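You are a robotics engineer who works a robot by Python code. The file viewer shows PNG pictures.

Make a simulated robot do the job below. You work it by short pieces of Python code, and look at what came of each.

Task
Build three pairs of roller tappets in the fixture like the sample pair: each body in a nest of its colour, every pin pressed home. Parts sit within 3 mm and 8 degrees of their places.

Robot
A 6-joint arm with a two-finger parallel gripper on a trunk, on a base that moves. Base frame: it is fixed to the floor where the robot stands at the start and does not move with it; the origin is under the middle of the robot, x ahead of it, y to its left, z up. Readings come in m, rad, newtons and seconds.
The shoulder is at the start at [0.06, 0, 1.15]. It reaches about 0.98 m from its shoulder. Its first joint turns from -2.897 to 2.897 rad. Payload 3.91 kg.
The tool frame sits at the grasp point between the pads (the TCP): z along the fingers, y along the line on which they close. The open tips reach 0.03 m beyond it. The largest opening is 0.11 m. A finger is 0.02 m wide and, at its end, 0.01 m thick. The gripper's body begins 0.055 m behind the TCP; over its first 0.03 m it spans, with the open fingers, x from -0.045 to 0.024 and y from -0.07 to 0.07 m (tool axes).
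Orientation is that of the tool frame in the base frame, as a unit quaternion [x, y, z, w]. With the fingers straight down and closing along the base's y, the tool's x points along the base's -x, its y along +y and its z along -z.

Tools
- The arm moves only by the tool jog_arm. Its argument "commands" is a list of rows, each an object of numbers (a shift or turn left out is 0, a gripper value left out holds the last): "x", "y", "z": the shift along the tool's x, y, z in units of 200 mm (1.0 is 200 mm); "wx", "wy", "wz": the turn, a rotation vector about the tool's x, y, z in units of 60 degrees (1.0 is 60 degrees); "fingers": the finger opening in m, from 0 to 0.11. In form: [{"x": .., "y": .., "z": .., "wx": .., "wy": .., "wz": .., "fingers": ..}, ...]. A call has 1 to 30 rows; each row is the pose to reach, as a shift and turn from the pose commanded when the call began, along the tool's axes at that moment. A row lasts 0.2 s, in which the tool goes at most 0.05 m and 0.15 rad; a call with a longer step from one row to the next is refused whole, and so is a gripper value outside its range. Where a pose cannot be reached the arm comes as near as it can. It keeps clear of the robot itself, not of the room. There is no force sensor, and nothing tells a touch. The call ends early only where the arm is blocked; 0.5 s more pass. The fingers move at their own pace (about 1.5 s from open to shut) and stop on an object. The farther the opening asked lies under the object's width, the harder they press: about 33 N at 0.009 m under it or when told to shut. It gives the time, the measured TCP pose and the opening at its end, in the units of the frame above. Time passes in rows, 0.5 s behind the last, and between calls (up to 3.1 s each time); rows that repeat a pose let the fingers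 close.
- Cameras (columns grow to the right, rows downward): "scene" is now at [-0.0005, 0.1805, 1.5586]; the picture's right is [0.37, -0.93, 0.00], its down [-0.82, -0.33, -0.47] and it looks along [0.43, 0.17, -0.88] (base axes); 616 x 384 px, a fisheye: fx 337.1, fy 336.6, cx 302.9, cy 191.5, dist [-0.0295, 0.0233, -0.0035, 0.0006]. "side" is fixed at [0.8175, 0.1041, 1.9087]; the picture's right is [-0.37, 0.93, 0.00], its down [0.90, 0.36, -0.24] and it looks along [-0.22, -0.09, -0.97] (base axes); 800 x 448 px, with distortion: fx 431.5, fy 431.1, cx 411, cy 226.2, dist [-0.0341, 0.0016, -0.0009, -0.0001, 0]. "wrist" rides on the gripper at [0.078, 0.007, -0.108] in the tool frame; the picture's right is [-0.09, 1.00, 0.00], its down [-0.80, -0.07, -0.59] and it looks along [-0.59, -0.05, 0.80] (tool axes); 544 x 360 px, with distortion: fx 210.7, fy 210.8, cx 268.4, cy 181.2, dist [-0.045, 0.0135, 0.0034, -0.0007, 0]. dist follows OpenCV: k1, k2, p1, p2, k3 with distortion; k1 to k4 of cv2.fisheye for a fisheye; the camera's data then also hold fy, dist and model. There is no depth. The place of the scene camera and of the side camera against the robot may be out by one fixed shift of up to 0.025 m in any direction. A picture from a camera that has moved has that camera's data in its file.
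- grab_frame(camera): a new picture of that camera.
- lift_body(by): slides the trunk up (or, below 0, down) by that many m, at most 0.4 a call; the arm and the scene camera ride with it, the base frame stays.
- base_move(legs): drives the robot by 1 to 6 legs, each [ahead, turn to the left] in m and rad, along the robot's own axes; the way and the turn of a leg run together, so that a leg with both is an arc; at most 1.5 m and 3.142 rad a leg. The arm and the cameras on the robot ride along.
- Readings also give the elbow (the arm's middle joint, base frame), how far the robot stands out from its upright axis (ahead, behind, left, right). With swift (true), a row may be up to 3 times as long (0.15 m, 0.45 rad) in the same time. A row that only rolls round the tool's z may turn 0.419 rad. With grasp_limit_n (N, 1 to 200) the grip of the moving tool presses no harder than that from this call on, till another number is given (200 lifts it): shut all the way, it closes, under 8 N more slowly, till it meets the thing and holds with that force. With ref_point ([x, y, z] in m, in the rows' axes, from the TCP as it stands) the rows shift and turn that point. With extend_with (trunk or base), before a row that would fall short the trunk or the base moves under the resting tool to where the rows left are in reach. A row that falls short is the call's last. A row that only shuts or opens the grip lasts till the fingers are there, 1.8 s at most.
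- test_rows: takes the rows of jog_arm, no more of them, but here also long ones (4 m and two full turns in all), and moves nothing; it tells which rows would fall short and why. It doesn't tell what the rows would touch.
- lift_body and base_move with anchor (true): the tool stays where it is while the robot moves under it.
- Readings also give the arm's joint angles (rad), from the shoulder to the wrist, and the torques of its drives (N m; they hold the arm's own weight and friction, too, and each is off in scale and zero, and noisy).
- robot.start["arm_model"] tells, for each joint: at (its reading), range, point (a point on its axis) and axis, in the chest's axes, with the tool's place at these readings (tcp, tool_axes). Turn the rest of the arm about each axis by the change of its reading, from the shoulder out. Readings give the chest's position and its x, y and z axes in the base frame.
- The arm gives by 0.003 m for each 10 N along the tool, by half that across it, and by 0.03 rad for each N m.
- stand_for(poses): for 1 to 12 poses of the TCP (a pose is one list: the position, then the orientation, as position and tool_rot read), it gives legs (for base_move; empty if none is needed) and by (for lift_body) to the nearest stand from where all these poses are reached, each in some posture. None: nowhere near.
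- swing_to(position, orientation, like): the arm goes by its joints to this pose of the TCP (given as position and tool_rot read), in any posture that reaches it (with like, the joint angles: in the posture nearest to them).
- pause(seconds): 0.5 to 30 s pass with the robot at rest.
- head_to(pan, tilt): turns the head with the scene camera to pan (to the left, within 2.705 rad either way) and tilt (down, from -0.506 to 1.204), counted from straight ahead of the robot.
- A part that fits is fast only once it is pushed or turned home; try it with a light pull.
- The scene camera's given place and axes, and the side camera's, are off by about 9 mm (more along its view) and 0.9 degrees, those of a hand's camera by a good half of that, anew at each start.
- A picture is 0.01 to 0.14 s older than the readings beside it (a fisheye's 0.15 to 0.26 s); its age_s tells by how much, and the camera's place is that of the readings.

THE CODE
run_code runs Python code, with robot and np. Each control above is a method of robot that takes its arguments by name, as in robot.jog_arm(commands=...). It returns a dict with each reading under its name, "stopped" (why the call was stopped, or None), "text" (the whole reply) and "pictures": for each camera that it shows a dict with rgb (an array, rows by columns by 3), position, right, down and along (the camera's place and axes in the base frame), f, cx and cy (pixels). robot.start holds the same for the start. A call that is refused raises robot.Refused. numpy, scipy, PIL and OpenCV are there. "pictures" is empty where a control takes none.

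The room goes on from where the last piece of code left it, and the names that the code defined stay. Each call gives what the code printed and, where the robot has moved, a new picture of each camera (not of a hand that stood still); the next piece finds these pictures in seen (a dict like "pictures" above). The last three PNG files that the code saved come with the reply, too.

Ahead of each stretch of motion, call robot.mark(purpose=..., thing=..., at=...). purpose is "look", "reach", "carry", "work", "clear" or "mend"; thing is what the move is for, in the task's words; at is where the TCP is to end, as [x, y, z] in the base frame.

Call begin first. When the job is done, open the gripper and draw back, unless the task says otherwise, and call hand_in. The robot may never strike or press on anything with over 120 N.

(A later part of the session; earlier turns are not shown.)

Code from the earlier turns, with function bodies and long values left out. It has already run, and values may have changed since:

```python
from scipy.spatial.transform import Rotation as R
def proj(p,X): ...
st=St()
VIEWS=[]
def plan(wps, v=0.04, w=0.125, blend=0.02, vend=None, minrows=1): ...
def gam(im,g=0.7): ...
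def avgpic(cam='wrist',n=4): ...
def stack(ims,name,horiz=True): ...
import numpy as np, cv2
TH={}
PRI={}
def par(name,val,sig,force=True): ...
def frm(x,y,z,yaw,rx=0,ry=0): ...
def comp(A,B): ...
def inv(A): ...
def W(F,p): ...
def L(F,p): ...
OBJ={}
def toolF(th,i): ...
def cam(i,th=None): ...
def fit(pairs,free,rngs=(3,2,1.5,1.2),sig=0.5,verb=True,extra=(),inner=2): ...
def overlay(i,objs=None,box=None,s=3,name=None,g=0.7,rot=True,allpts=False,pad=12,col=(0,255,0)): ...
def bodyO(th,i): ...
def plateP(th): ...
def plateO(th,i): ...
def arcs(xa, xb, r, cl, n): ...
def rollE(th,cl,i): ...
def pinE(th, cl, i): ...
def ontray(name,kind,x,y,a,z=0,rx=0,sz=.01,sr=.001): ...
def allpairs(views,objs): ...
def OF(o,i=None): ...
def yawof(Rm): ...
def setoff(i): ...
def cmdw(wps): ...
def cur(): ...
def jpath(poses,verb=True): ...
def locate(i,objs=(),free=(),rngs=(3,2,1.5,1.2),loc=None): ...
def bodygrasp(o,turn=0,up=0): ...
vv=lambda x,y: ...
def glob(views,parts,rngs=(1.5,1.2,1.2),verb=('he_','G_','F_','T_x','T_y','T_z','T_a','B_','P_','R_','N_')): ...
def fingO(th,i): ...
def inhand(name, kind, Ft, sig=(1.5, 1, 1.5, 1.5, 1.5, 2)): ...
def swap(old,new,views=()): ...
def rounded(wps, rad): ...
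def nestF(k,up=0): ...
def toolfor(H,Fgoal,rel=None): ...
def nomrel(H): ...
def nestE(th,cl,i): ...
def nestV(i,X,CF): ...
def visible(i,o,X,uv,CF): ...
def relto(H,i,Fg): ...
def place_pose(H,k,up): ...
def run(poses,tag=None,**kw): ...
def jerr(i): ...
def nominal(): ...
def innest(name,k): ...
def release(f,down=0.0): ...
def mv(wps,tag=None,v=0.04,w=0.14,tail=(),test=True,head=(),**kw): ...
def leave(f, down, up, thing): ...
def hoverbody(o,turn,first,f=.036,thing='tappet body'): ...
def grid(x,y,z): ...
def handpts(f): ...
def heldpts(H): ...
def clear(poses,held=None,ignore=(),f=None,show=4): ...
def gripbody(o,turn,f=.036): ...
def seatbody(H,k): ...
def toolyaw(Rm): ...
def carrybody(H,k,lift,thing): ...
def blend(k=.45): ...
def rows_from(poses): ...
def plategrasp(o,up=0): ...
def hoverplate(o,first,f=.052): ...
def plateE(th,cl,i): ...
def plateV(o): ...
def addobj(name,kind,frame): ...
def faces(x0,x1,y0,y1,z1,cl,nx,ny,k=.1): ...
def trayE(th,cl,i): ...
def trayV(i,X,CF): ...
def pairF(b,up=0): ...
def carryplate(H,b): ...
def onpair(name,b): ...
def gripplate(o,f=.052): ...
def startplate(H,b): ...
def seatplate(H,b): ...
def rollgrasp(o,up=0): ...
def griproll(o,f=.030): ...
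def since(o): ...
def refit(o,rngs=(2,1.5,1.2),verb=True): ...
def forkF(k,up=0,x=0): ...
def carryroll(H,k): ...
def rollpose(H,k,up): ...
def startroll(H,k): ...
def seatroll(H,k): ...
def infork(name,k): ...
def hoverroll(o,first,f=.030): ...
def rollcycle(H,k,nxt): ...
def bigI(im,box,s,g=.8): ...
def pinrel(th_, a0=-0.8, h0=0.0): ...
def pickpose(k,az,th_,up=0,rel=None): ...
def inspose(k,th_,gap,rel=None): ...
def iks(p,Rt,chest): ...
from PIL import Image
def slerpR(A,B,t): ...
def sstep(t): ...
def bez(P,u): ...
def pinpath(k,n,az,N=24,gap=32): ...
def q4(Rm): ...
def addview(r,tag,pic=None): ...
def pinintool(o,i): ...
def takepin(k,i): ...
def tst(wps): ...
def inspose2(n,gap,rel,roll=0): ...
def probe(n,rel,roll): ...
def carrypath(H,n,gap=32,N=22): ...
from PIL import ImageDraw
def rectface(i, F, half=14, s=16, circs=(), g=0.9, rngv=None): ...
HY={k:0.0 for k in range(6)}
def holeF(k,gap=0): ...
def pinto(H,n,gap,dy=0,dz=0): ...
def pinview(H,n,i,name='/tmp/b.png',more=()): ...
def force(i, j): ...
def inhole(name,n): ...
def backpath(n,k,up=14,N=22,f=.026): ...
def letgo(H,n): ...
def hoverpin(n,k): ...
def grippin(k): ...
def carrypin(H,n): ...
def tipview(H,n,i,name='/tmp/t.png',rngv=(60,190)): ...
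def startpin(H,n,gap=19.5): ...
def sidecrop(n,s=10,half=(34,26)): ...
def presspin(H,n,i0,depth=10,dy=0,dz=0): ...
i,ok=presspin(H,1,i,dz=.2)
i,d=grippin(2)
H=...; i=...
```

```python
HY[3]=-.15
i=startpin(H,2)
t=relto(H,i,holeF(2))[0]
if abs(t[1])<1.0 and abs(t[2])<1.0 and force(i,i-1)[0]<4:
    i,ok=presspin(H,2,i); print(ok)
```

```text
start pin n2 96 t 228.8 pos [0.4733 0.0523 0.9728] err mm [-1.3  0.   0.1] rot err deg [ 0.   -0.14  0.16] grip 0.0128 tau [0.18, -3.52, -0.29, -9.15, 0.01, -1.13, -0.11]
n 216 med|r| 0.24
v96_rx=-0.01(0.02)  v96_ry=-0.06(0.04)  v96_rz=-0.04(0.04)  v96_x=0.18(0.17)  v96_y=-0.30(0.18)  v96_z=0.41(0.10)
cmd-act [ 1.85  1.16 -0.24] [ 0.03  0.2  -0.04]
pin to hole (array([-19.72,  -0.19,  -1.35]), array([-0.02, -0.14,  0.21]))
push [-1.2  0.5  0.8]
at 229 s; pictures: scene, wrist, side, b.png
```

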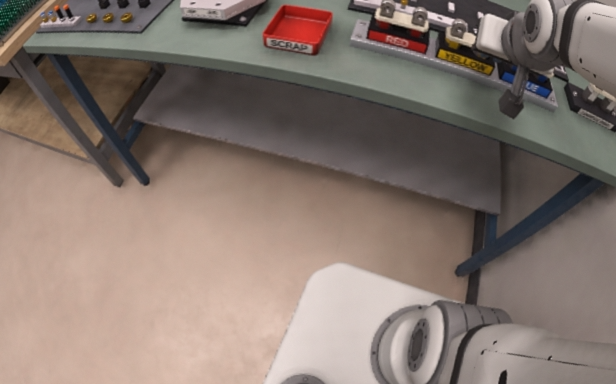

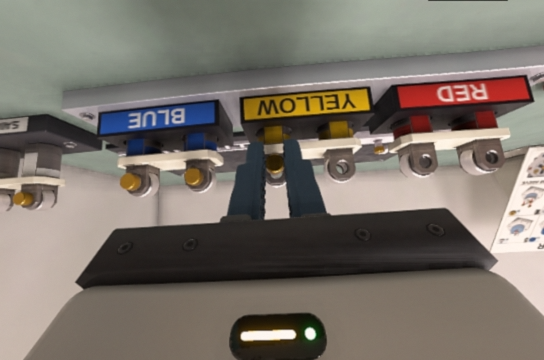

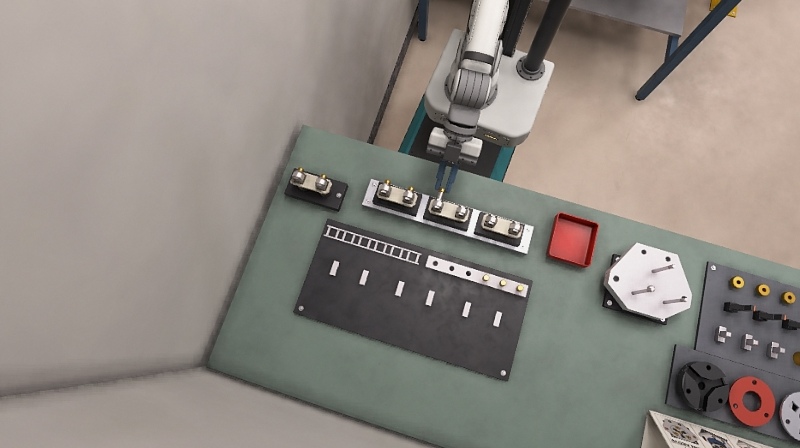

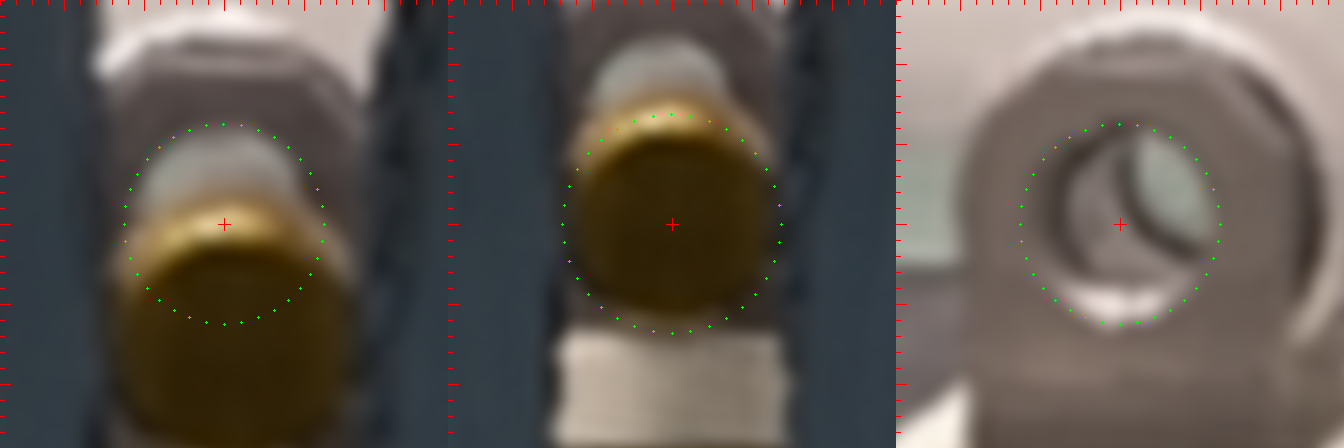

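```python
i,ok=presspin(H,2,i,dz=-.1); print(ok)
```

```text
feed pin n2 97 t 229.9 pos [0.4802 0.0536 0.9743] err mm [-3.1  0.3  0.3] rot err deg [ 0.   -0.27 -0.25] grip 0.0128 tau [1.46, -3.14, 0.15, -9.46, -0.02, -1.21, -0.04]
n 233 med|r| 0.24
v97_rx=-0.01(0.02)  v97_ry=-0.06(0.04)  v97_rz=-0.01(0.04)  v97_x=0.31(0.16)  v97_y=-0.35(0.16)  v97_z=0.15(0.10)
cmd-act [ 3.1   0.84 -0.8 ] [0.01 0.32 0.21]
fed [-12.19   0.3    0.52] push [ 2.  -2.5 -0.4]
press pin n2 98 t 231.5 pos [0.4964 0.0542 0.9757] err mm [-9.1 -0.7  2. ] rot err deg [-0.08  0.23 -0.04] grip 0.0128 tau [-0.33, -3.05, 0.27, -12.03, -0.01, -3.29, -0.05]
n 213 med|r| 0.24
v98_rx=0.05(0.03)  v98_ry=-0.07(0.04)  v98_rz=-0.02(0.04)  v98_x=-0.20(0.15)  v98_y=-0.59(0.15)  v98_z=0.42(0.11)
cmd-act [ 8.91  1.4  -2.12] [ 0.14 -0.23  0.14]
pressed [ 4.03 -0.04  1.13] push [11.4  2.6 -0.1]
pin to hole (array([ 4.03, -0.04,  1.13]), array([-0.08,  0.55,  0.07]))
pull pin n2 99 t 232.7 pos [0.4875 0.0534 0.9733] err mm [ 0.2  0.3 -0.6] rot err deg [-0.04  0.03  0.18] grip 0.0128 tau [0.03, -5.9, 0.2, -7.62, -0.01, -0.06, -0.1]
n 229 med|r| 0.29
v99_rx=0.04(0.02)  v99_ry=-0.06(0.03)  v99_rz=-0.04(0.04)  v99_x=0.40(0.16)  v99_y=-0.25(0.16)  v99_z=0.14(0.10)
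cmd-act [-0.32 -0.04 -0.26] [ 0.    0.06 -0.13]
pulled [-4.83  0.45 -0.21] push [-10.   -1.    2.9]
pin to hole (array([-4.83,  0.45, -0.21]), array([-0.01, -0.06,  0.13]))
True
at 233 s; pictures: scene, wrist, side, b.png, s.png, c.png
```

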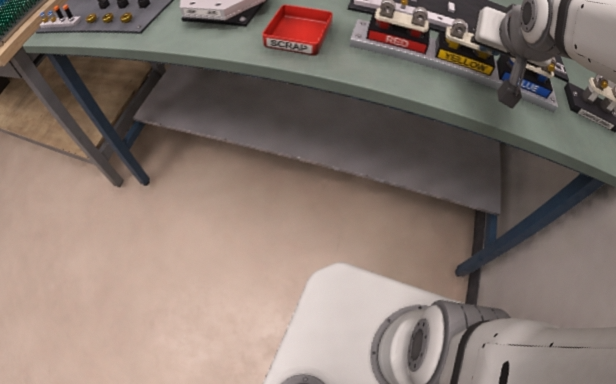

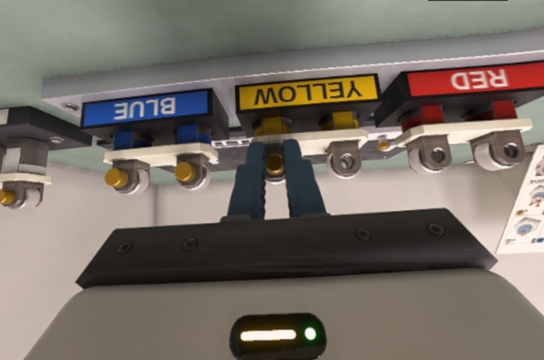

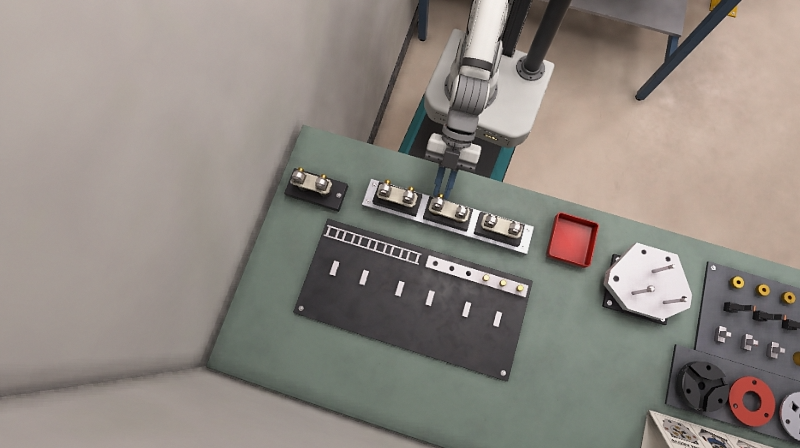

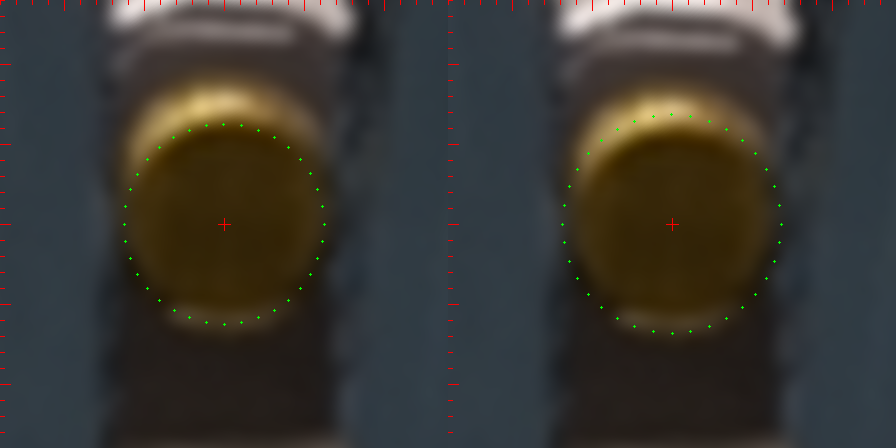

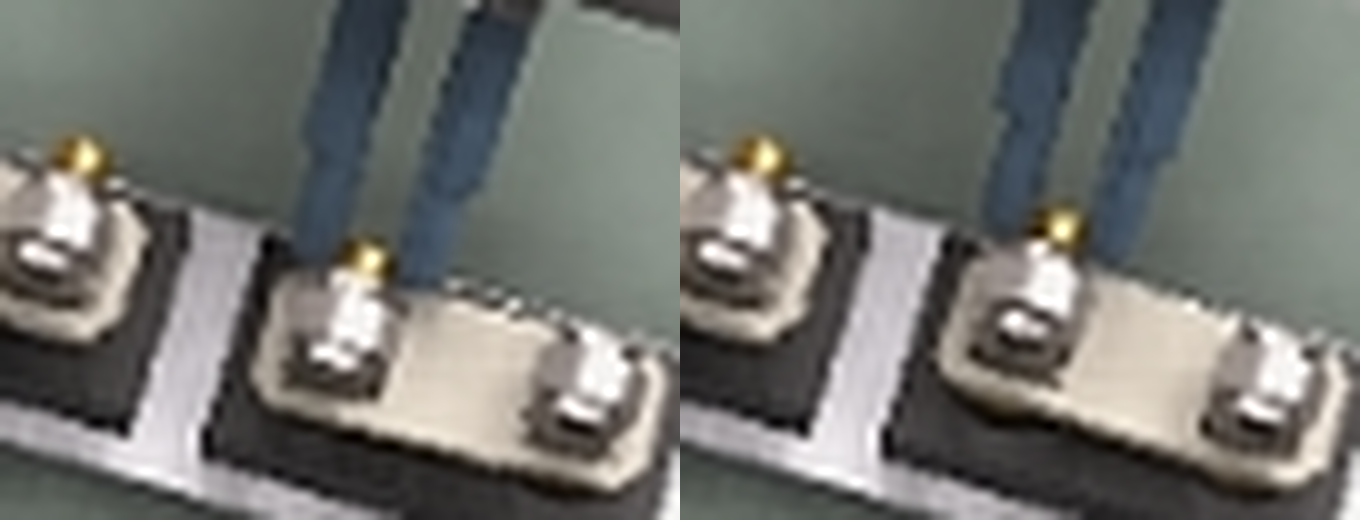

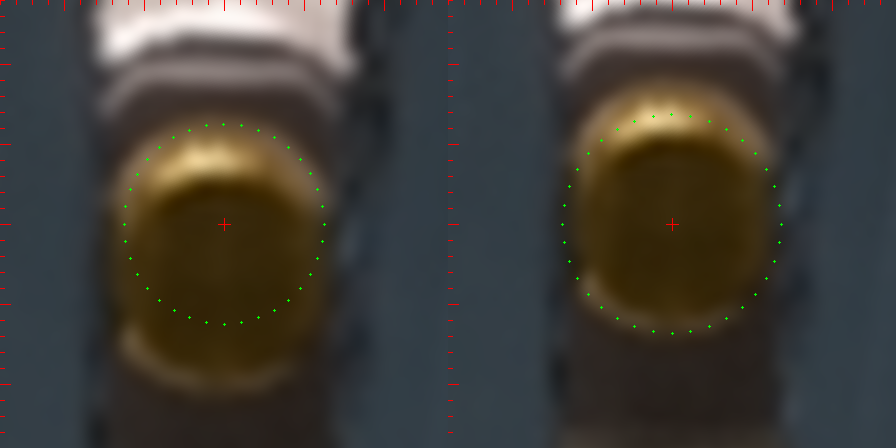

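```python
def objcrop(i,o,half=22,s=10,off=(0,0,0)):
    u=proj(cam(i),W(OF(o,i),np.array(off,float)))[0]; x,y=int(round(u[0])),int(round(u[1]))
    x=min(max(x,half),544-half)
    return bigI(VIEWS[i]['pic']['rgb'],(x-half,y-half,x+half,y+half),s,.8)
def ang(i,o):
    c=L(OF(o,i),cam(i)['position']); return np.round(c,0)
print(ang(98,'u0'),ang(98,'u1'),ang(83,'spL'),ang(83,'spR'),ang(79,'spL'),ang(79,'spR'))
stack([objcrop(98,'u0',s=8),objcrop(98,'u1',s=8),objcrop(83,'spL',s=8),objcrop(79,'spL',s=8)],'/tmp/a.png')
keep=dict(TH)
for n in(0,1):
    for a in 'xyz': PRI['n%d_%s'%(n,a)]=PRI['n%d_%s'%(n,a)]
    vs=list(range(95,100))
    fit(allpairs(vs,['n%d'%n,'u%d'%n]),['n%d_*'%n,'u%d_*'%n],rngs=(2,1.5,1.2))
print({k:round(float(v),2) for k,v in TH.items() if k.startswith('sp') or k.startswith('sb')})
overlay(98,box=(85,140,215,210),s=9,name='/tmp/o.png')
TH.update(keep)
```

```text
[-148.  130.   38.] [-149.   72.   38.] [-180.  153.   33.] [-180.  209.   33.] [-215.  152.   33.] [-215.  208.   33.]
n 441 med|r| 0.30
n0_a=-0.02(0.43)  n0_rx=-0.08(0.30)  n0_ry=-0.14(0.33)  n0_x=0.47(0.38)  n0_y=0.44(0.33)  n0_z=0.17(0.14)  u0_x=-2.33(0.42)  u0_y=-0.07(0.33)  u0_z=0.57(0.14)
n 413 med|r| 0.25
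n1_a=-0.03(0.61)  n1_rx=-0.29(0.29)  n1_ry=-0.00(0.39)  n1_x=0.14(0.42)  n1_y=0.25(0.29)  n1_z=0.40(0.15)  u1_x=-1.99(0.60)  u1_y=0.09(0.28)  u1_z=0.20(0.16)
{}
at 233 s; pictures: a.png, o.png
```

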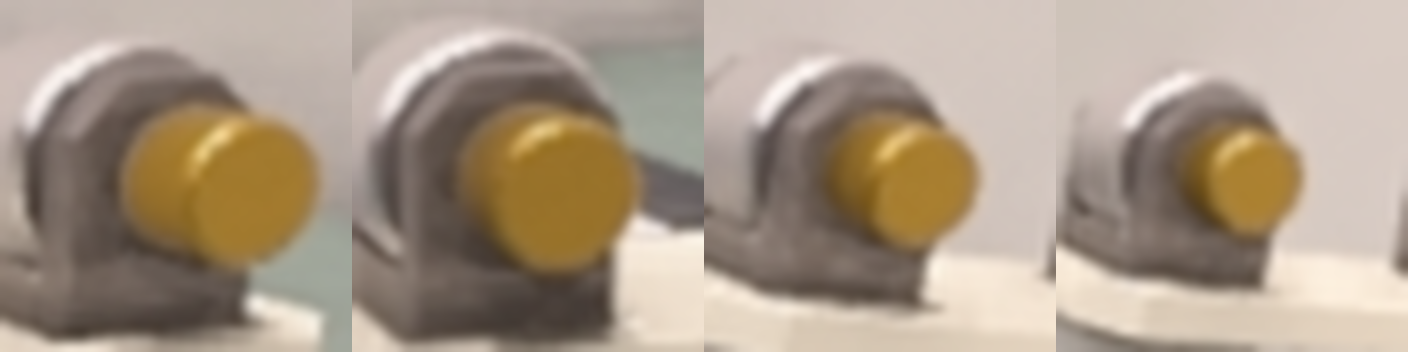

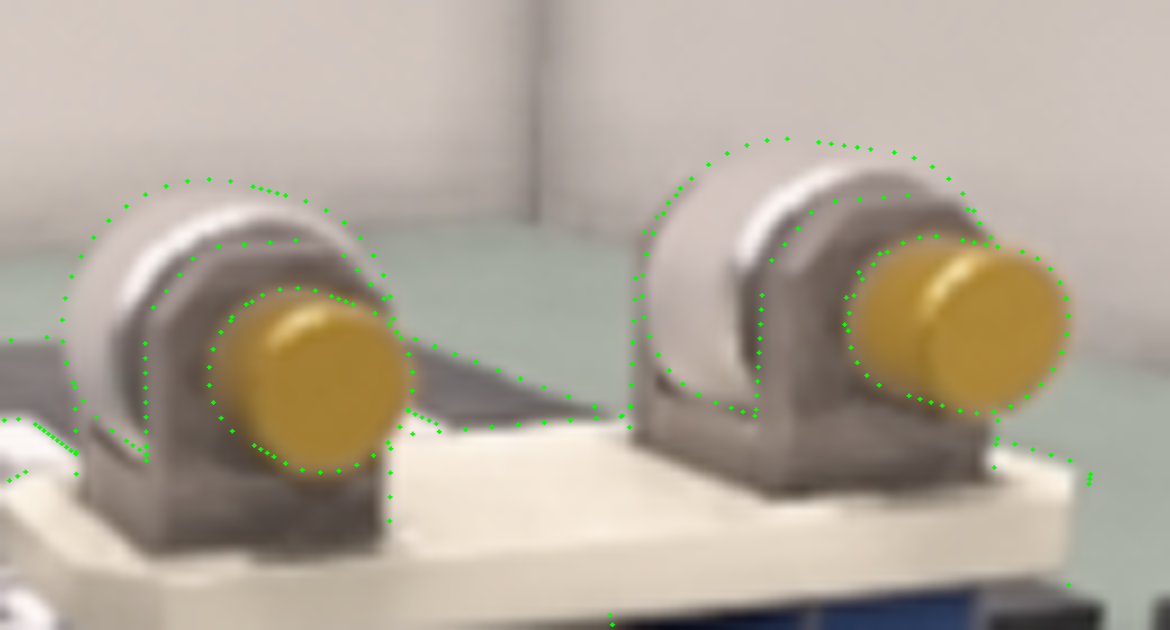

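```python
print(OF('spL')[1],OF('sbL')[1],np.round(L(OF('sbL'),OF('spL')[1]),2),np.round(L(OF('sbR'),OF('spR')[1]),2), yawof(OF('sbL')[0]), {k:round(float(v),2) for k,v in TH.items() if k.startswith('S_')})
def faceF(o,z): 
    F=OF(o); return F[0],W(F,[-TH['B_nx'],0,z])
A=[rectface(98,faceF('n0',62.4),half=18,s=12,circs=[(0,0,6.82,(0,255,0))]),rectface(83,faceF('sbL',63),half=18,s=12,circs=[(0,0,6.82,(0,255,0))]),rectface(84,faceF('sbL',63),half=18,s=12,circs=[(0,0,6.82,(0,255,0))])]
stack(A,'/tmp/a.png')
keep=dict(TH)
for nm,b in(('spL','sbL'),('spR','sbR')):
    for a,s_ in zip('xyz',(1.5,.4,.4)): par('t'+nm+'_'+a,0,s_)
    for a,s_ in zip(('x','y','z','a'),(.4,.4,.4,.5)): par('t'+b+'_'+a,0,s_)
    if 'frame0' not in OBJ[b]: OBJ[b]['frame0']=OBJ[b]['frame']; OBJ[nm]['frame0']=OBJ[nm]['frame']
    OBJ[b]['frame']=(lambda b:lambda th,i=None:comp(OBJ[b]['frame0'](th,i),frm(th['t'+b+'_x'],th['t'+b+'_y'],th['t'+b+'_z'],th['t'+b+'_a'])))(b)
    OBJ[nm]['frame']=(lambda b,nm:lambda th,i=None:comp(OBJ[b]['frame'](th,i),frm(-th['B_nx']+th['t'+nm+'_x'],th['t'+nm+'_y'],62.9+th['t'+nm+'_z'],0)))(b,nm)
    fit(allpairs(list(range(79,86)),[b,nm]),['t'+b+'_*','t'+nm+'_*'],rngs=(2,1.5,1.2))
overlay(84,box=(45,120,165,185),s=10,name='/tmp/o.png')
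```

```text
[ 0.5751 -0.2097  0.9625] [ 0.5858 -0.2087  0.899 ] [-10.74  -0.    63.54] [-10.74  -0.    63.54] 4.9625737411823145 {'S_x': 588.01, 'S_y': -236.65, 'S_z': 898.38, 'S_a': 4.96, 'S_l': 69.59, 'S_w': 34.68, 'S_h': 17.85, 'S_bx': 0.24, 'S_bz': 0.57, 'S_ry': 0.0, 'S_rz': -0.05}
n 842 med|r| 0.24
tsbL_a=-0.18(0.24)  tsbL_x=0.65(0.22)  tsbL_y=-0.27(0.17)  tsbL_z=0.20(0.09)  tspL_x=-0.30(0.42)  tspL_y=0.00(0.35)  tspL_z=0.19(0.11)
n 822 med|r| 0.23
tsbR_a=-0.38(0.24)  tsbR_x=0.39(0.20)  tsbR_y=-0.15(0.20)  tsbR_z=0.18(0.09)  tspR_x=-0.21(0.33)  tspR_y=0.01(0.37)  tspR_z=0.19(0.11)
at 233 s; pictures: a.png, o.png
```

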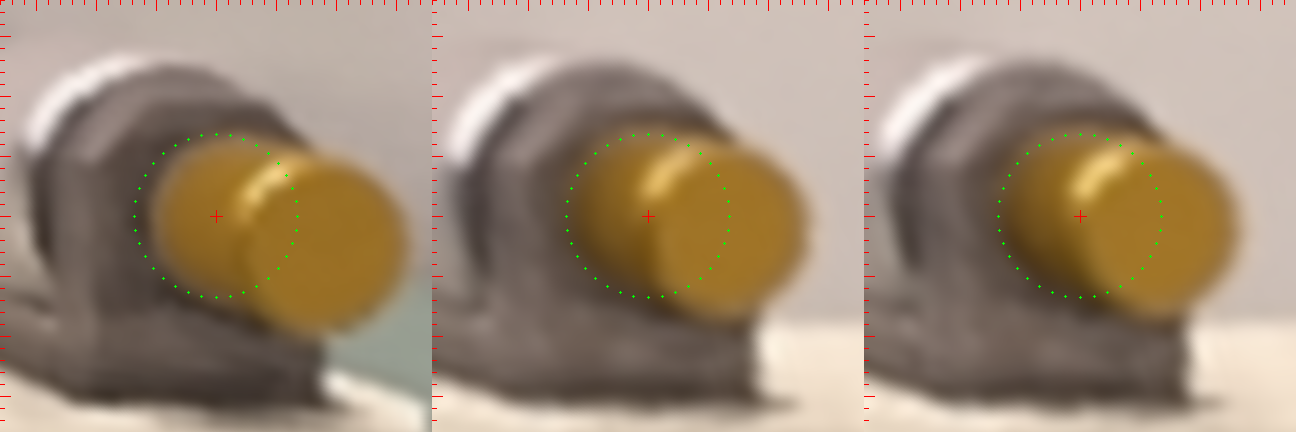

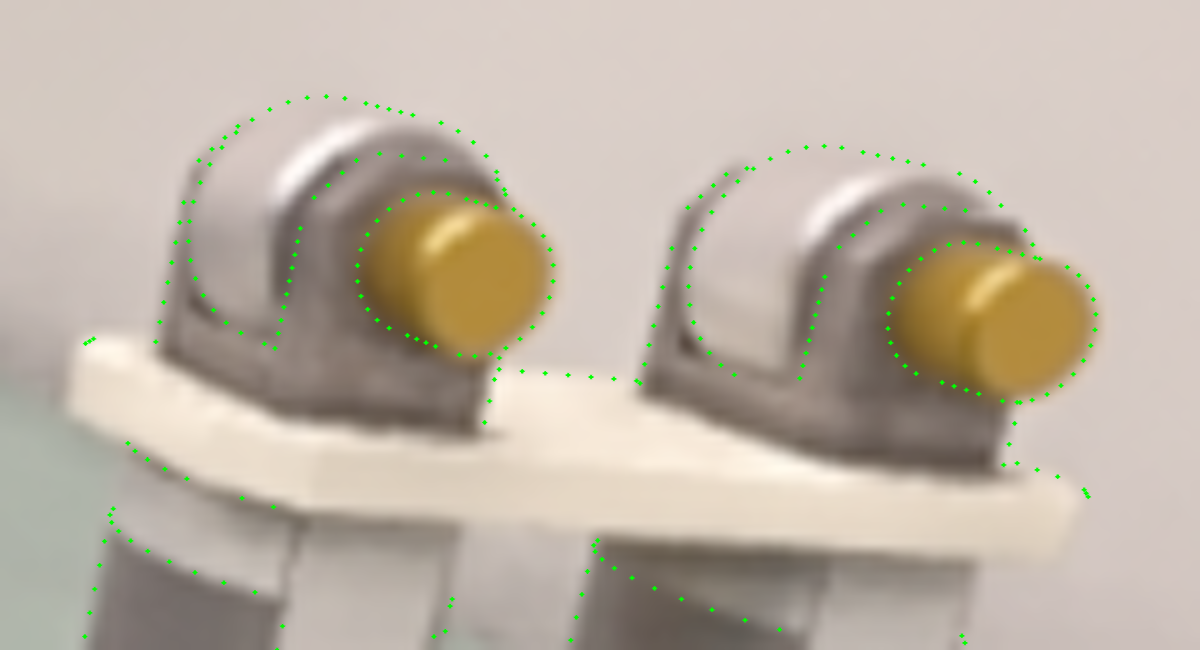

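```python
TH.update({k:v for k,v in keep.items() if k[0] in 'nu' and k[1].isdigit()})
old=np.array(Image.open('/tmp/s.png')); SC={'p13':old[:,:680],'pull':old[:,680:]}
st.dp=np.array([2.3,.9,-1.0])/1e3; st.dR=np.eye(3)
robot.mark(purpose='mend',thing='pin',at=pinto(H,2,0)[0].tolist())
mv([pinto(H,2,-17,0,.5)+(0.0,)],'firm press n2',v=.0045)
i=len(VIEWS)-1; locate(i); print('pressed',relto(H,i,holeF(2)),'push',force(i,96)); SC['p25']=np.array(sidecrop(2)); pinview(H,2,i)
stack([Image.fromarray(SC[k][100:480,200:520]) for k in('p13','pull','p25')],'/tmp/s.png')
def shift(A,B,box):
    x0,y0,x1,y1=box; T=A[y0:y1,x0:x1].astype(np.float32); m=70
    r=cv2.matchTemplate(B[y0-m:y1+m,x0-m:x1+m].astype(np.float32),T,cv2.TM_CCOEFF_NORMED); _,v,_,l=cv2.minMaxLoc(r); return (l[0]-m,l[1]-m,round(v,2))
for k in('pull','p25'): print(k,'head',shift(SC['p13'],SC[k],(345,235,395,280)),'rear cheek',shift(SC['p13'],SC[k],(285,325,390,405)))
```

```text
firm press n2 100 t 234.2 pos [0.4969 0.0542 0.9758] err mm [-14.8  -1.3   1.9] rot err deg [-0.04  1.01  0.07] grip 0.0128 tau [0.65, 0.05, 0.19, -16.17, -0.25, -5.32, -0.03]
n 218 med|r| 0.24
v100_rx=0.03(0.03)  v100_ry=-0.11(0.04)  v100_rz=0.03(0.04)  v100_x=-0.38(0.14)  v100_y=-0.10(0.14)  v100_z=0.55(0.11)
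cmd-act [14.09  1.99 -2.13] [ 0.02 -0.96 -0.14]
pressed (array([4.92, 0.04, 1.13]), array([0.06, 0.96, 0.14])) push [27.7  2.3 -2.3]
pin to hole (array([4.92, 0.04, 1.13]), array([0.06, 0.96, 0.14]))
pull head (13, -33, 0.87) rear cheek (10, -32, 0.83)
p25 head (0, 1, 0.99) rear cheek (-1, 0, 0.96)
at 234 s; pictures: scene, wrist, side, b.png, s.png
```

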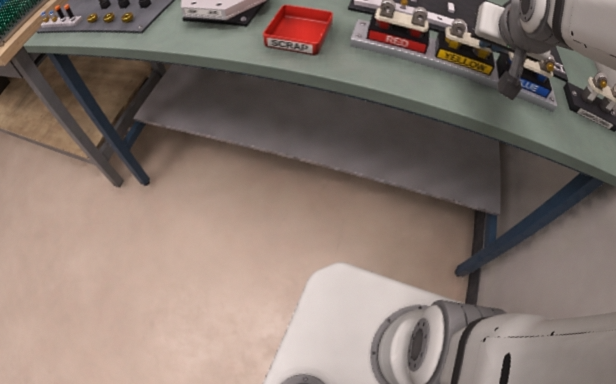

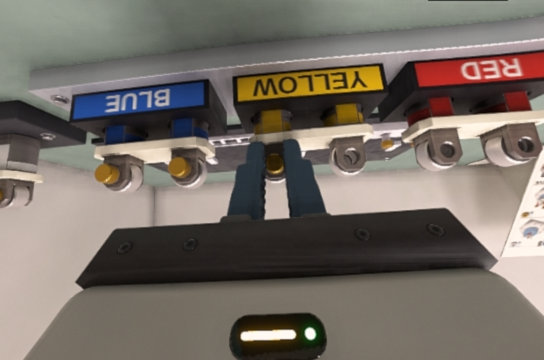

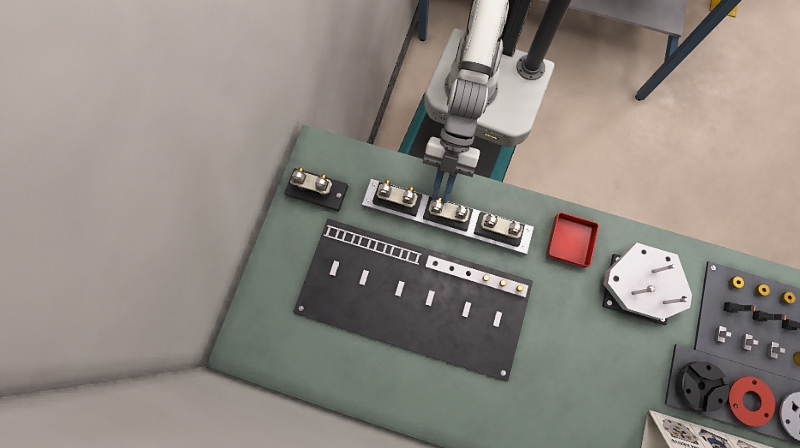

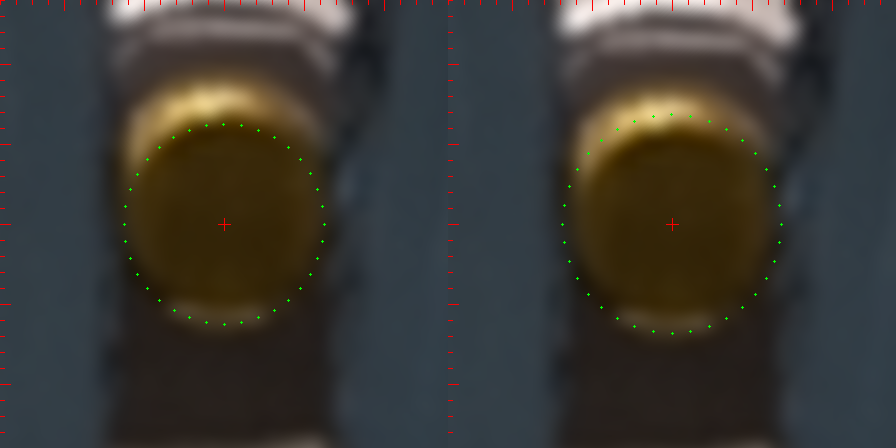

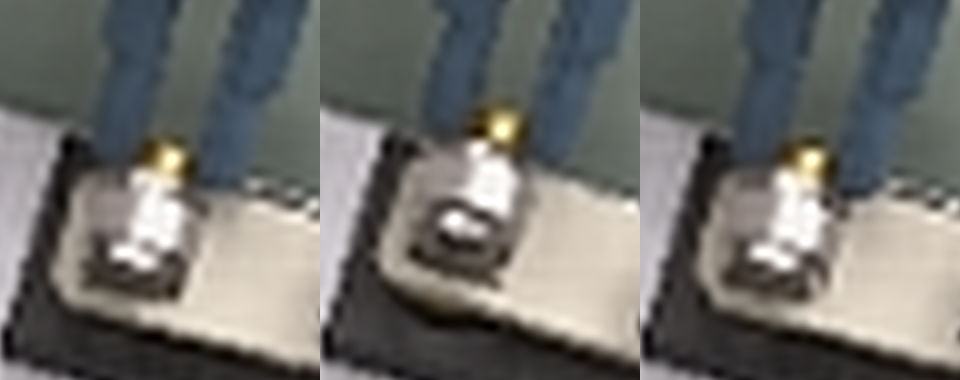

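```python
fx=[(j,v['tag']) for j,v in enumerate(VIEWS) if v.get('fixed')]; print(fx)
js=[j for j,v in enumerate(VIEWS) if v.get('fixed') and v['pic']['rgb'].shape[1]==800][0]
sp=avgpic('side',10)
def topview(pic,F,z=69,hx=26,hy=14,s=9,c=None):
    a=(np.arange(2*hx*s)+.5)/s-hx; b=(np.arange(2*hy*s)+.5)/s-hy
    Y,X=np.meshgrid(b,a); P=W(F,np.c_[X.ravel(),Y.ravel(),np.full(X.size,z)])
    uv=proj(c or cam(js),P).astype(np.float32).reshape(len(a),len(b),2)
    im=cv2.remap(np.asarray(pic['rgb'],np.float32),uv[...,0],uv[...,1],cv2.INTER_LANCZOS4)
    o=Image.fromarray(np.ascontiguousarray(gam(np.clip(im,0,255),.9))); d=ImageDraw.Draw(o)
    for t in range(-hx,hx+1):
        l=10 if t%5==0 else 4; d.line([(0,(t+hx)*s),(l,(t+hx)*s)],fill=(255,0,0))
    yel=np.clip(im[...,0]-im[...,2]-45,0,None)*(np.abs(Y)<8)*(X<-5)
    return o,((yel*X).sum()/max(yel.sum(),1),(yel*Y).sum()/max(yel.sum(),1))
ims=[]
for o in('sbR','sbL','n0','n1','n2','n3'):
    a,c=topview(sp,OF(o)); ims.append(a); print(o,np.round(c,2))
stack(ims,'/tmp/a.png')
```

```text
[(3, 'side0'), (4, 'scene0')]
sbR [-15.04   2.29]
sbL [-15.28   2.11]
n0 [-16.29   1.37]
n1 [-15.38   1.18]
n2 [-10.89   1.4 ]
n3 [0. 0.]
at 234 s; pictures: a.png
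```

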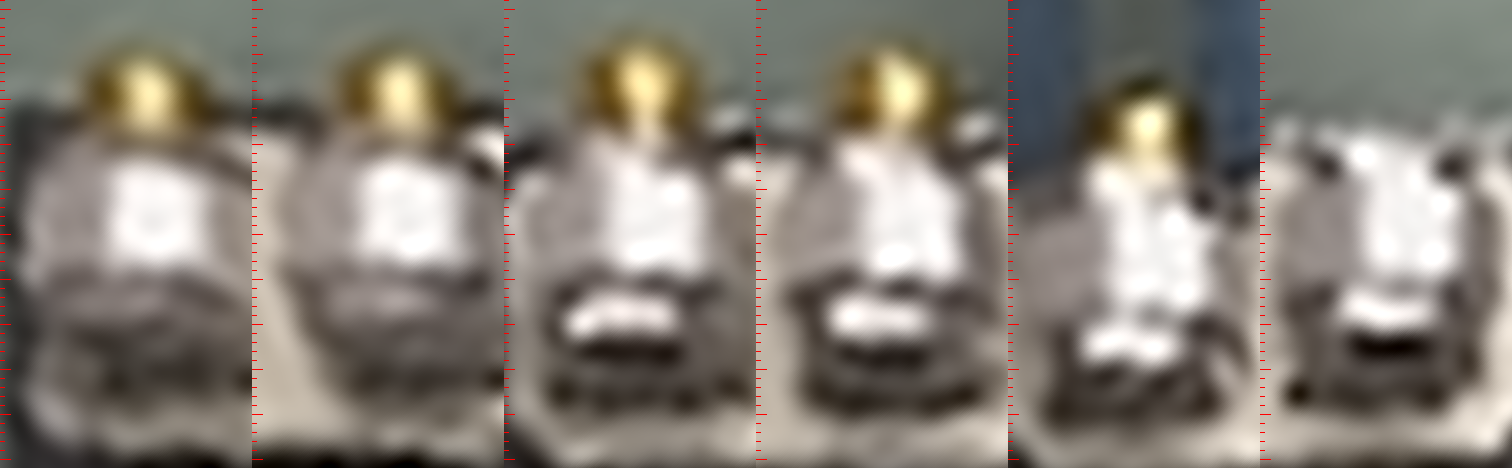

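```python
def letgo(H,n):
    st.dp=np.array([2.0,.7,-.6])/1e3; st.dR=np.eye(3)
    p,Rm=pinto(H,n,-0.3,dz=0)
    robot.mark(purpose='clear',thing='pin',at=(p-holeF(n)[0][:,0]*.01+[0,0,.004]).tolist())
    mv([(p,Rm,0.0)],v=.008,tail=[.024],tag='let go n%d'%n)
    inhole('u%d'%n,n); swap(H,'u%d'%n,views=[len(VIEWS)-1])
    j=len(VIEWS)-1; keep=st.dp.copy(),st.dR.copy(); locate(j); st.dp,st.dR=keep
    return j
j2=letgo(H,2)
sp=avgpic('side',8); ims=[]
for o in('sbR','sbL','n0','n1','n2','n3'):
    a,c=topview(sp,OF(o)); ims.append(a); print(o,np.round(c,2))
stack(ims,'/tmp/a.png')
overlay(j2,box=(235,120,325,200),s=10,name='/tmp/o.png')
```

```text
let go n2 101 t 235.7 pos [0.493  0.0542 0.9749] err mm [-1.7  0.3  1.1] rot err deg [0.06 0.04 0.22] grip 0.0246 tau [0.53, -4.62, -0.13, -8.95, 0.08, -0.9, -0.11]
n 225 med|r| 0.28
v101_rx=0.05(0.02)  v101_ry=-0.02(0.04)  v101_rz=-0.03(0.04)  v101_x=0.11(0.16)  v101_y=-0.44(0.15)  v101_z=-0.41(0.11)
cmd-act [ 2.04  0.37 -0.95] [-0.05  0.05 -0.18]
sbR [-15.07   2.18]
sbL [-15.28   2.1 ]
n0 [-16.3    1.39]
n1 [-15.4    1.17]
n2 [-15.45   1.47]
n3 [0. 0.]
at 236 s; pictures: scene, wrist, side, a.png, o.png
```

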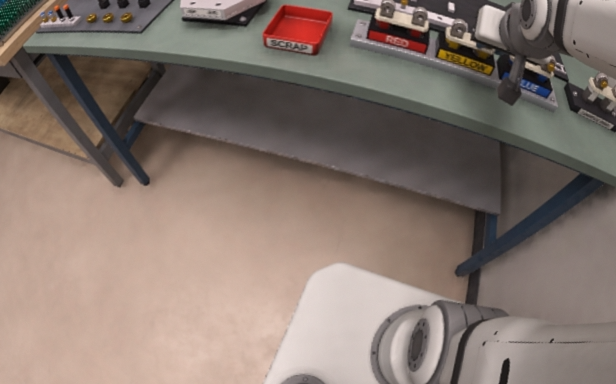

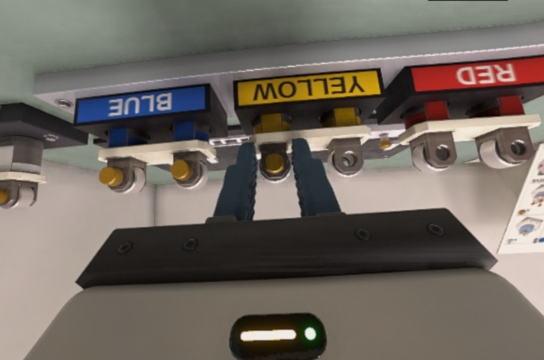

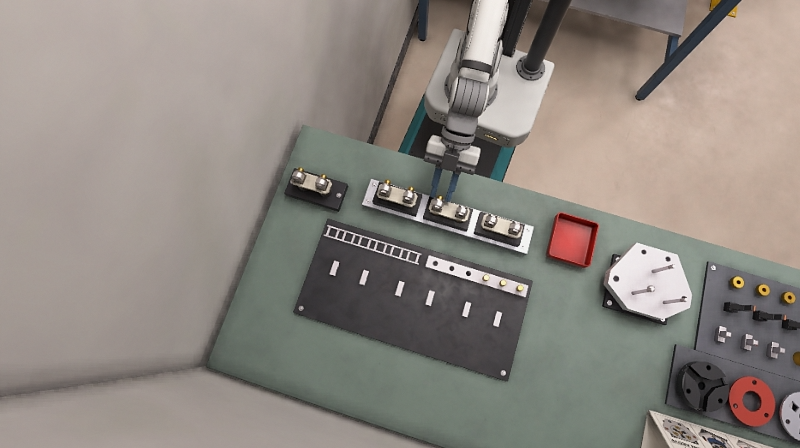

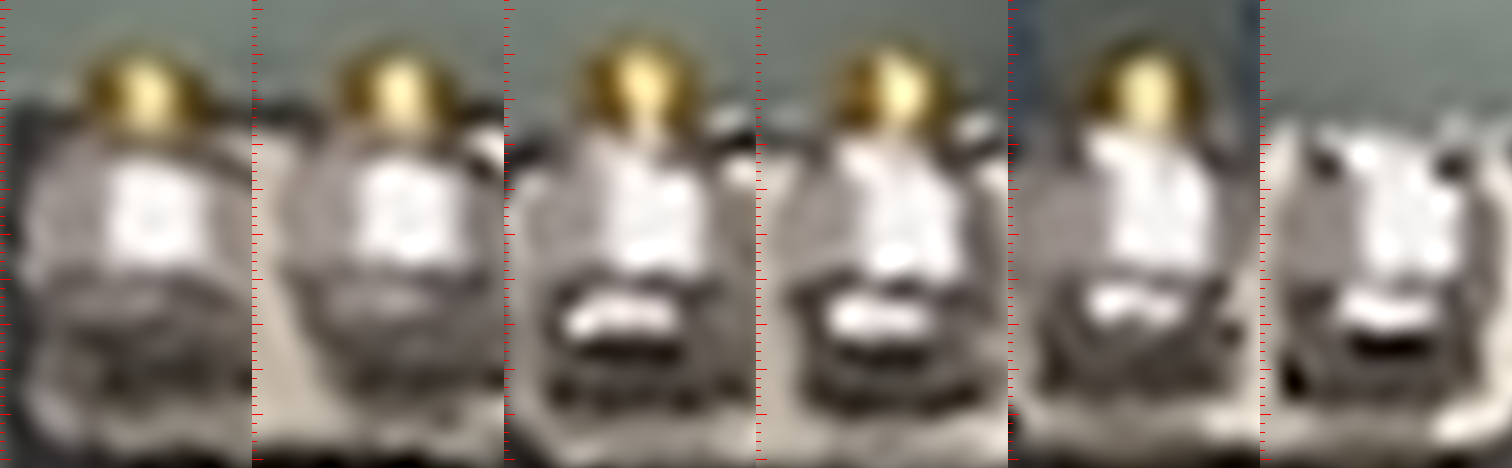

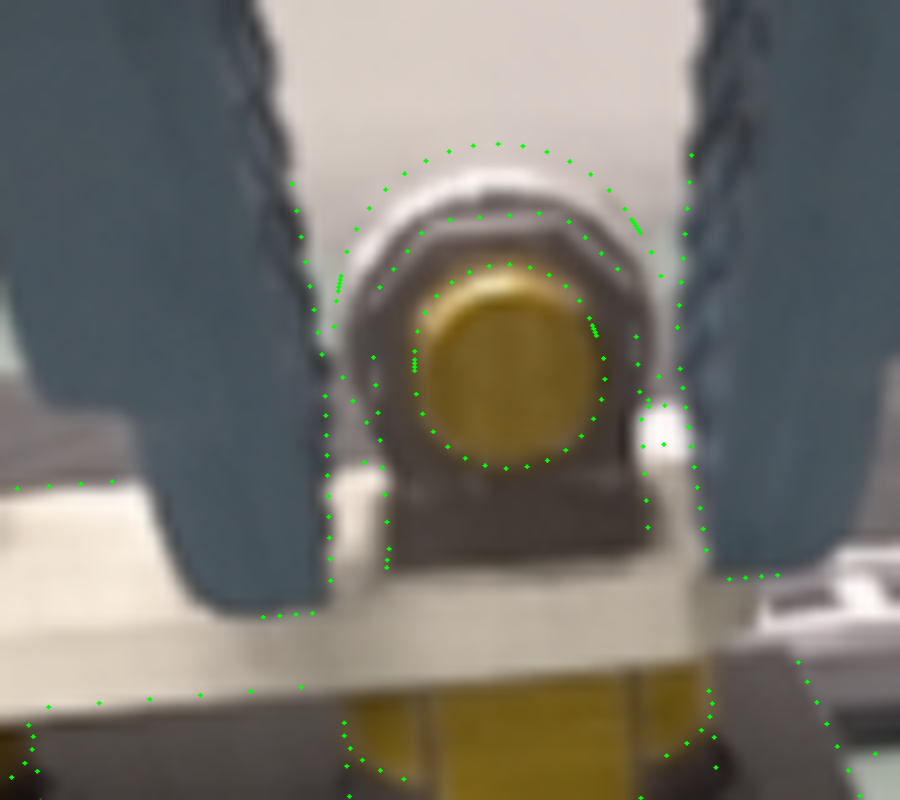

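```python
UREL=pinrel(45,0,0)   # frame with its origin at the finger corner
def corner(n,x,roll=0,dz=0):
    p,Rm=inspose2(n,-x,UREL,roll); return p+[0,0,dz/1e3],Rm
def repress(n,roll=0,first=None):
    st.dp=np.array([2.3,.8,-1.0])/1e3; st.dR=np.eye(3)
    robot.mark(purpose='mend',thing='pin',at=corner(n,-3.6,roll)[0].tolist())
    w=rounded([first+(.012,),corner(n,-20,roll)+(0.0,.03),corner(n,-12,roll)+(0.0,.008)],[.005,.006])+[corner(n,9.5,roll,.3)+(0.0,.0045)]
    pl=plan(cmdw(w),.04,.14); jpath(pl); o=clear(pl[:-6],show=4)
    mv(w,'repress n%d'%n); i=len(VIEWS)-1; locate(i)
    print('corner at',np.round(L(holeF(n),W(toolF(TH,i),[-10,0,30.])),2),'push',force(i,{0:80,1:89}[n]))
    sp=avgpic('side',6); stack([topview(sp,OF(o))[0] for o in('sbR','sbL','n0','n1','n2','n3')],'/tmp/a.png')
    return i
i=repress(1,0,corner(2,-20)+(.024,))
```

```text
rows 11 ik err 0.0000 end [ 0.09 -0.19  0.    2.25  0.39  0.33 -0.5 ] max step [0.11 0.03 0.   0.02 0.24 0.02 0.3 ]
clear 5 [(('hand', 'n2'), (3.4, 0)), (('hand', 'u2'), (6.2, 1)), (('hand', 'q1'), (7.4, 0)), (('hand', 'u1'), (7.8, 4))]
repress n1 102 t 238.1 pos [ 0.4967 -0.0149  0.9764] err mm [-14.6  -1.1   2.9] rot err deg [0.24 0.92 0.31] grip 0.0 tau [-1.26, -0.31, 0.42, -17.99, 1.09, -5.89, -0.12]
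n 219 med|r| 0.20
v102_rx=-0.04(0.02)  v102_ry=-0.16(0.04)  v102_rz=-0.01(0.04)  v102_x=-0.88(0.15)  v102_y=-0.72(0.15)  v102_z=0.53(0.10)
cmd-act [14.73  2.66 -2.09] [-0.1  -0.87 -0.21]
corner at [-3.26 -0.61  0.96] push [34.4  3.5 -1.5]
at 238 s; pictures: scene, wrist, side, a.png
```

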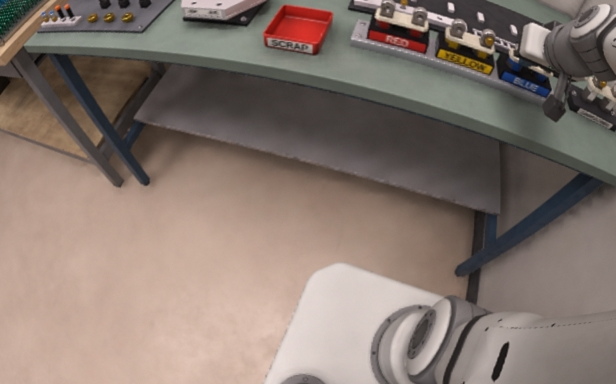

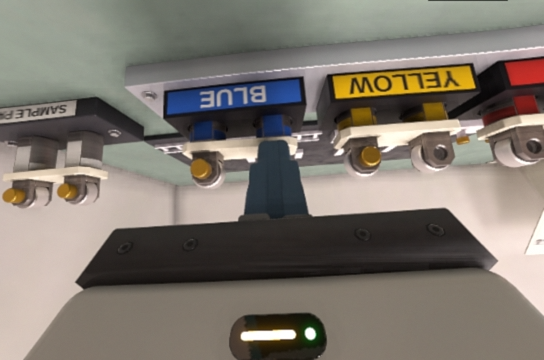

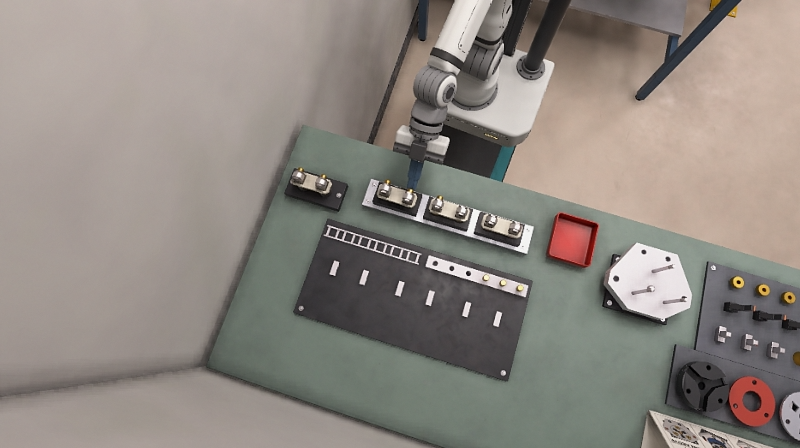

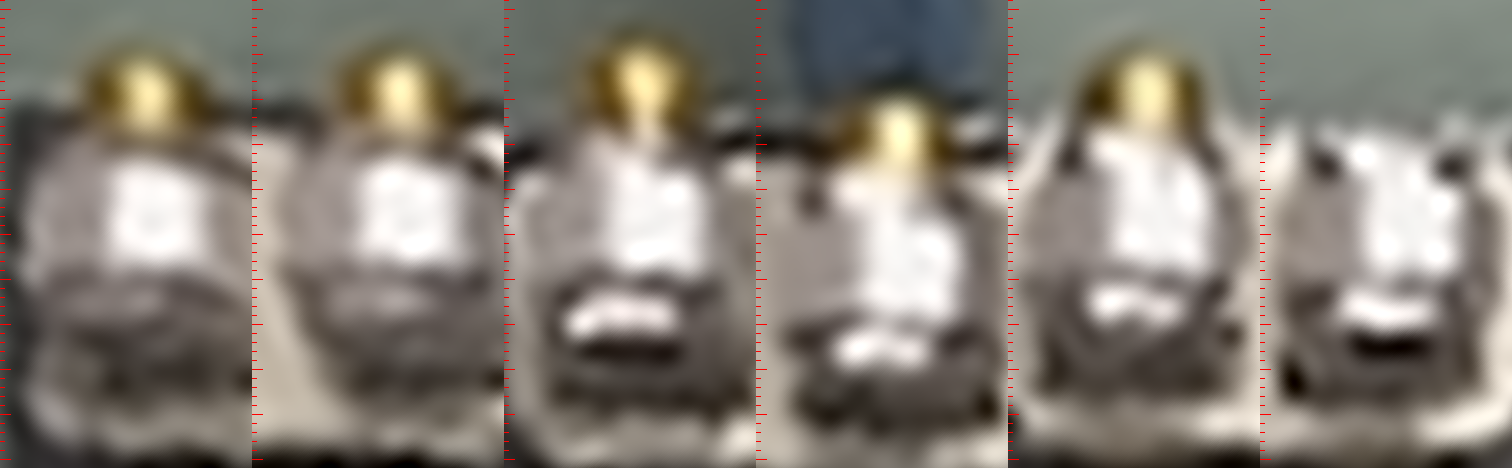

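```python
i=repress(0,-6,corner(1,-20)+(0.0,))
keep=dict(TH)
for n in(1,2):
    fit(allpairs([i] if n==1 else [i-1,i],['n%d'%n,'u%d'%n]),['n%d_*'%n,'u%d_*'%n],rngs=(2,1.5,1.2))
overlay(i,box=(315,130,475,200),s=8,name='/tmp/o.png')
stack([rectface(i,faceF('n1',62.6),half=18,s=12,circs=[(0,0,6.82,(0,255,0))]),rectface(i,faceF('n2',62.6),half=18,s=12,circs=[(0,0,6.82,(0,255,0))]),rectface(i,faceF('sbL',63),half=18,s=12,circs=[(0,0,6.82,(0,255,0))])],'/tmp/b.png')
print(ang(i,'u1'),ang(i,'u2'),ang(i,'spL'))
```

```text
rows 12 ik err 0.0000 end [ 0.21 -0.17  0.    2.23  0.44  0.33 -0.71] max step [0.07 0.03 0.   0.02 0.04 0.01 0.12]
clear 6 [(('hand', 'u1'), (-3.9, 0)), (('hand', 'w1'), (-2.3, 0)), (('hand', 'n1'), (-2.0, 0)), (('hand', 'q0'), (1.3, 0))]
repress n0 103 t 240.7 pos [ 0.5019 -0.0693  0.9748] err mm [-14.6  -1.2   1.3] rot err deg [-0.02  0.86 -0.21] grip 0.0 tau [-4.74, -0.89, 0.03, -17.67, 1.38, -4.99, -0.14]
n 241 med|r| 0.24
v103_rx=0.00(0.02)  v103_ry=-0.10(0.03)  v103_rz=0.02(0.04)  v103_x=-0.98(0.17)  v103_y=-0.53(0.13)  v103_z=0.35(0.11)
cmd-act [14.89  2.17 -1.39] [ 0.07 -0.86  0.05]
corner at [-3.37 -0.29  0.26] push [34.1  5.7 -1.2]
n 82 med|r| 0.28
n1_a=0.29(0.83)  n1_rx=0.13(0.35)  n1_ry=-0.09(0.44)  n1_x=-0.02(0.51)  n1_y=-0.25(0.35)  n1_z=0.45(0.22)  u1_x=-1.01(0.88)  u1_y=0.15(0.30)  u1_z=0.05(0.26)
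n 179 med|r| 0.26
n2_a=-0.57(0.64)  n2_rx=0.06(0.28)  n2_ry=0.25(0.36)  n2_x=0.36(0.36)  n2_y=-0.04(0.29)  n2_z=0.24(0.14)  u2_x=-0.06(0.44)  u2_y=0.15(0.30)  u2_z=0.36(0.17)
[-154.  -48.   38.] [-155. -120.   37.] [-186.  150.   36.]
at 244 s; pictures: scene, wrist, side, a.png, o.png, b.png
```

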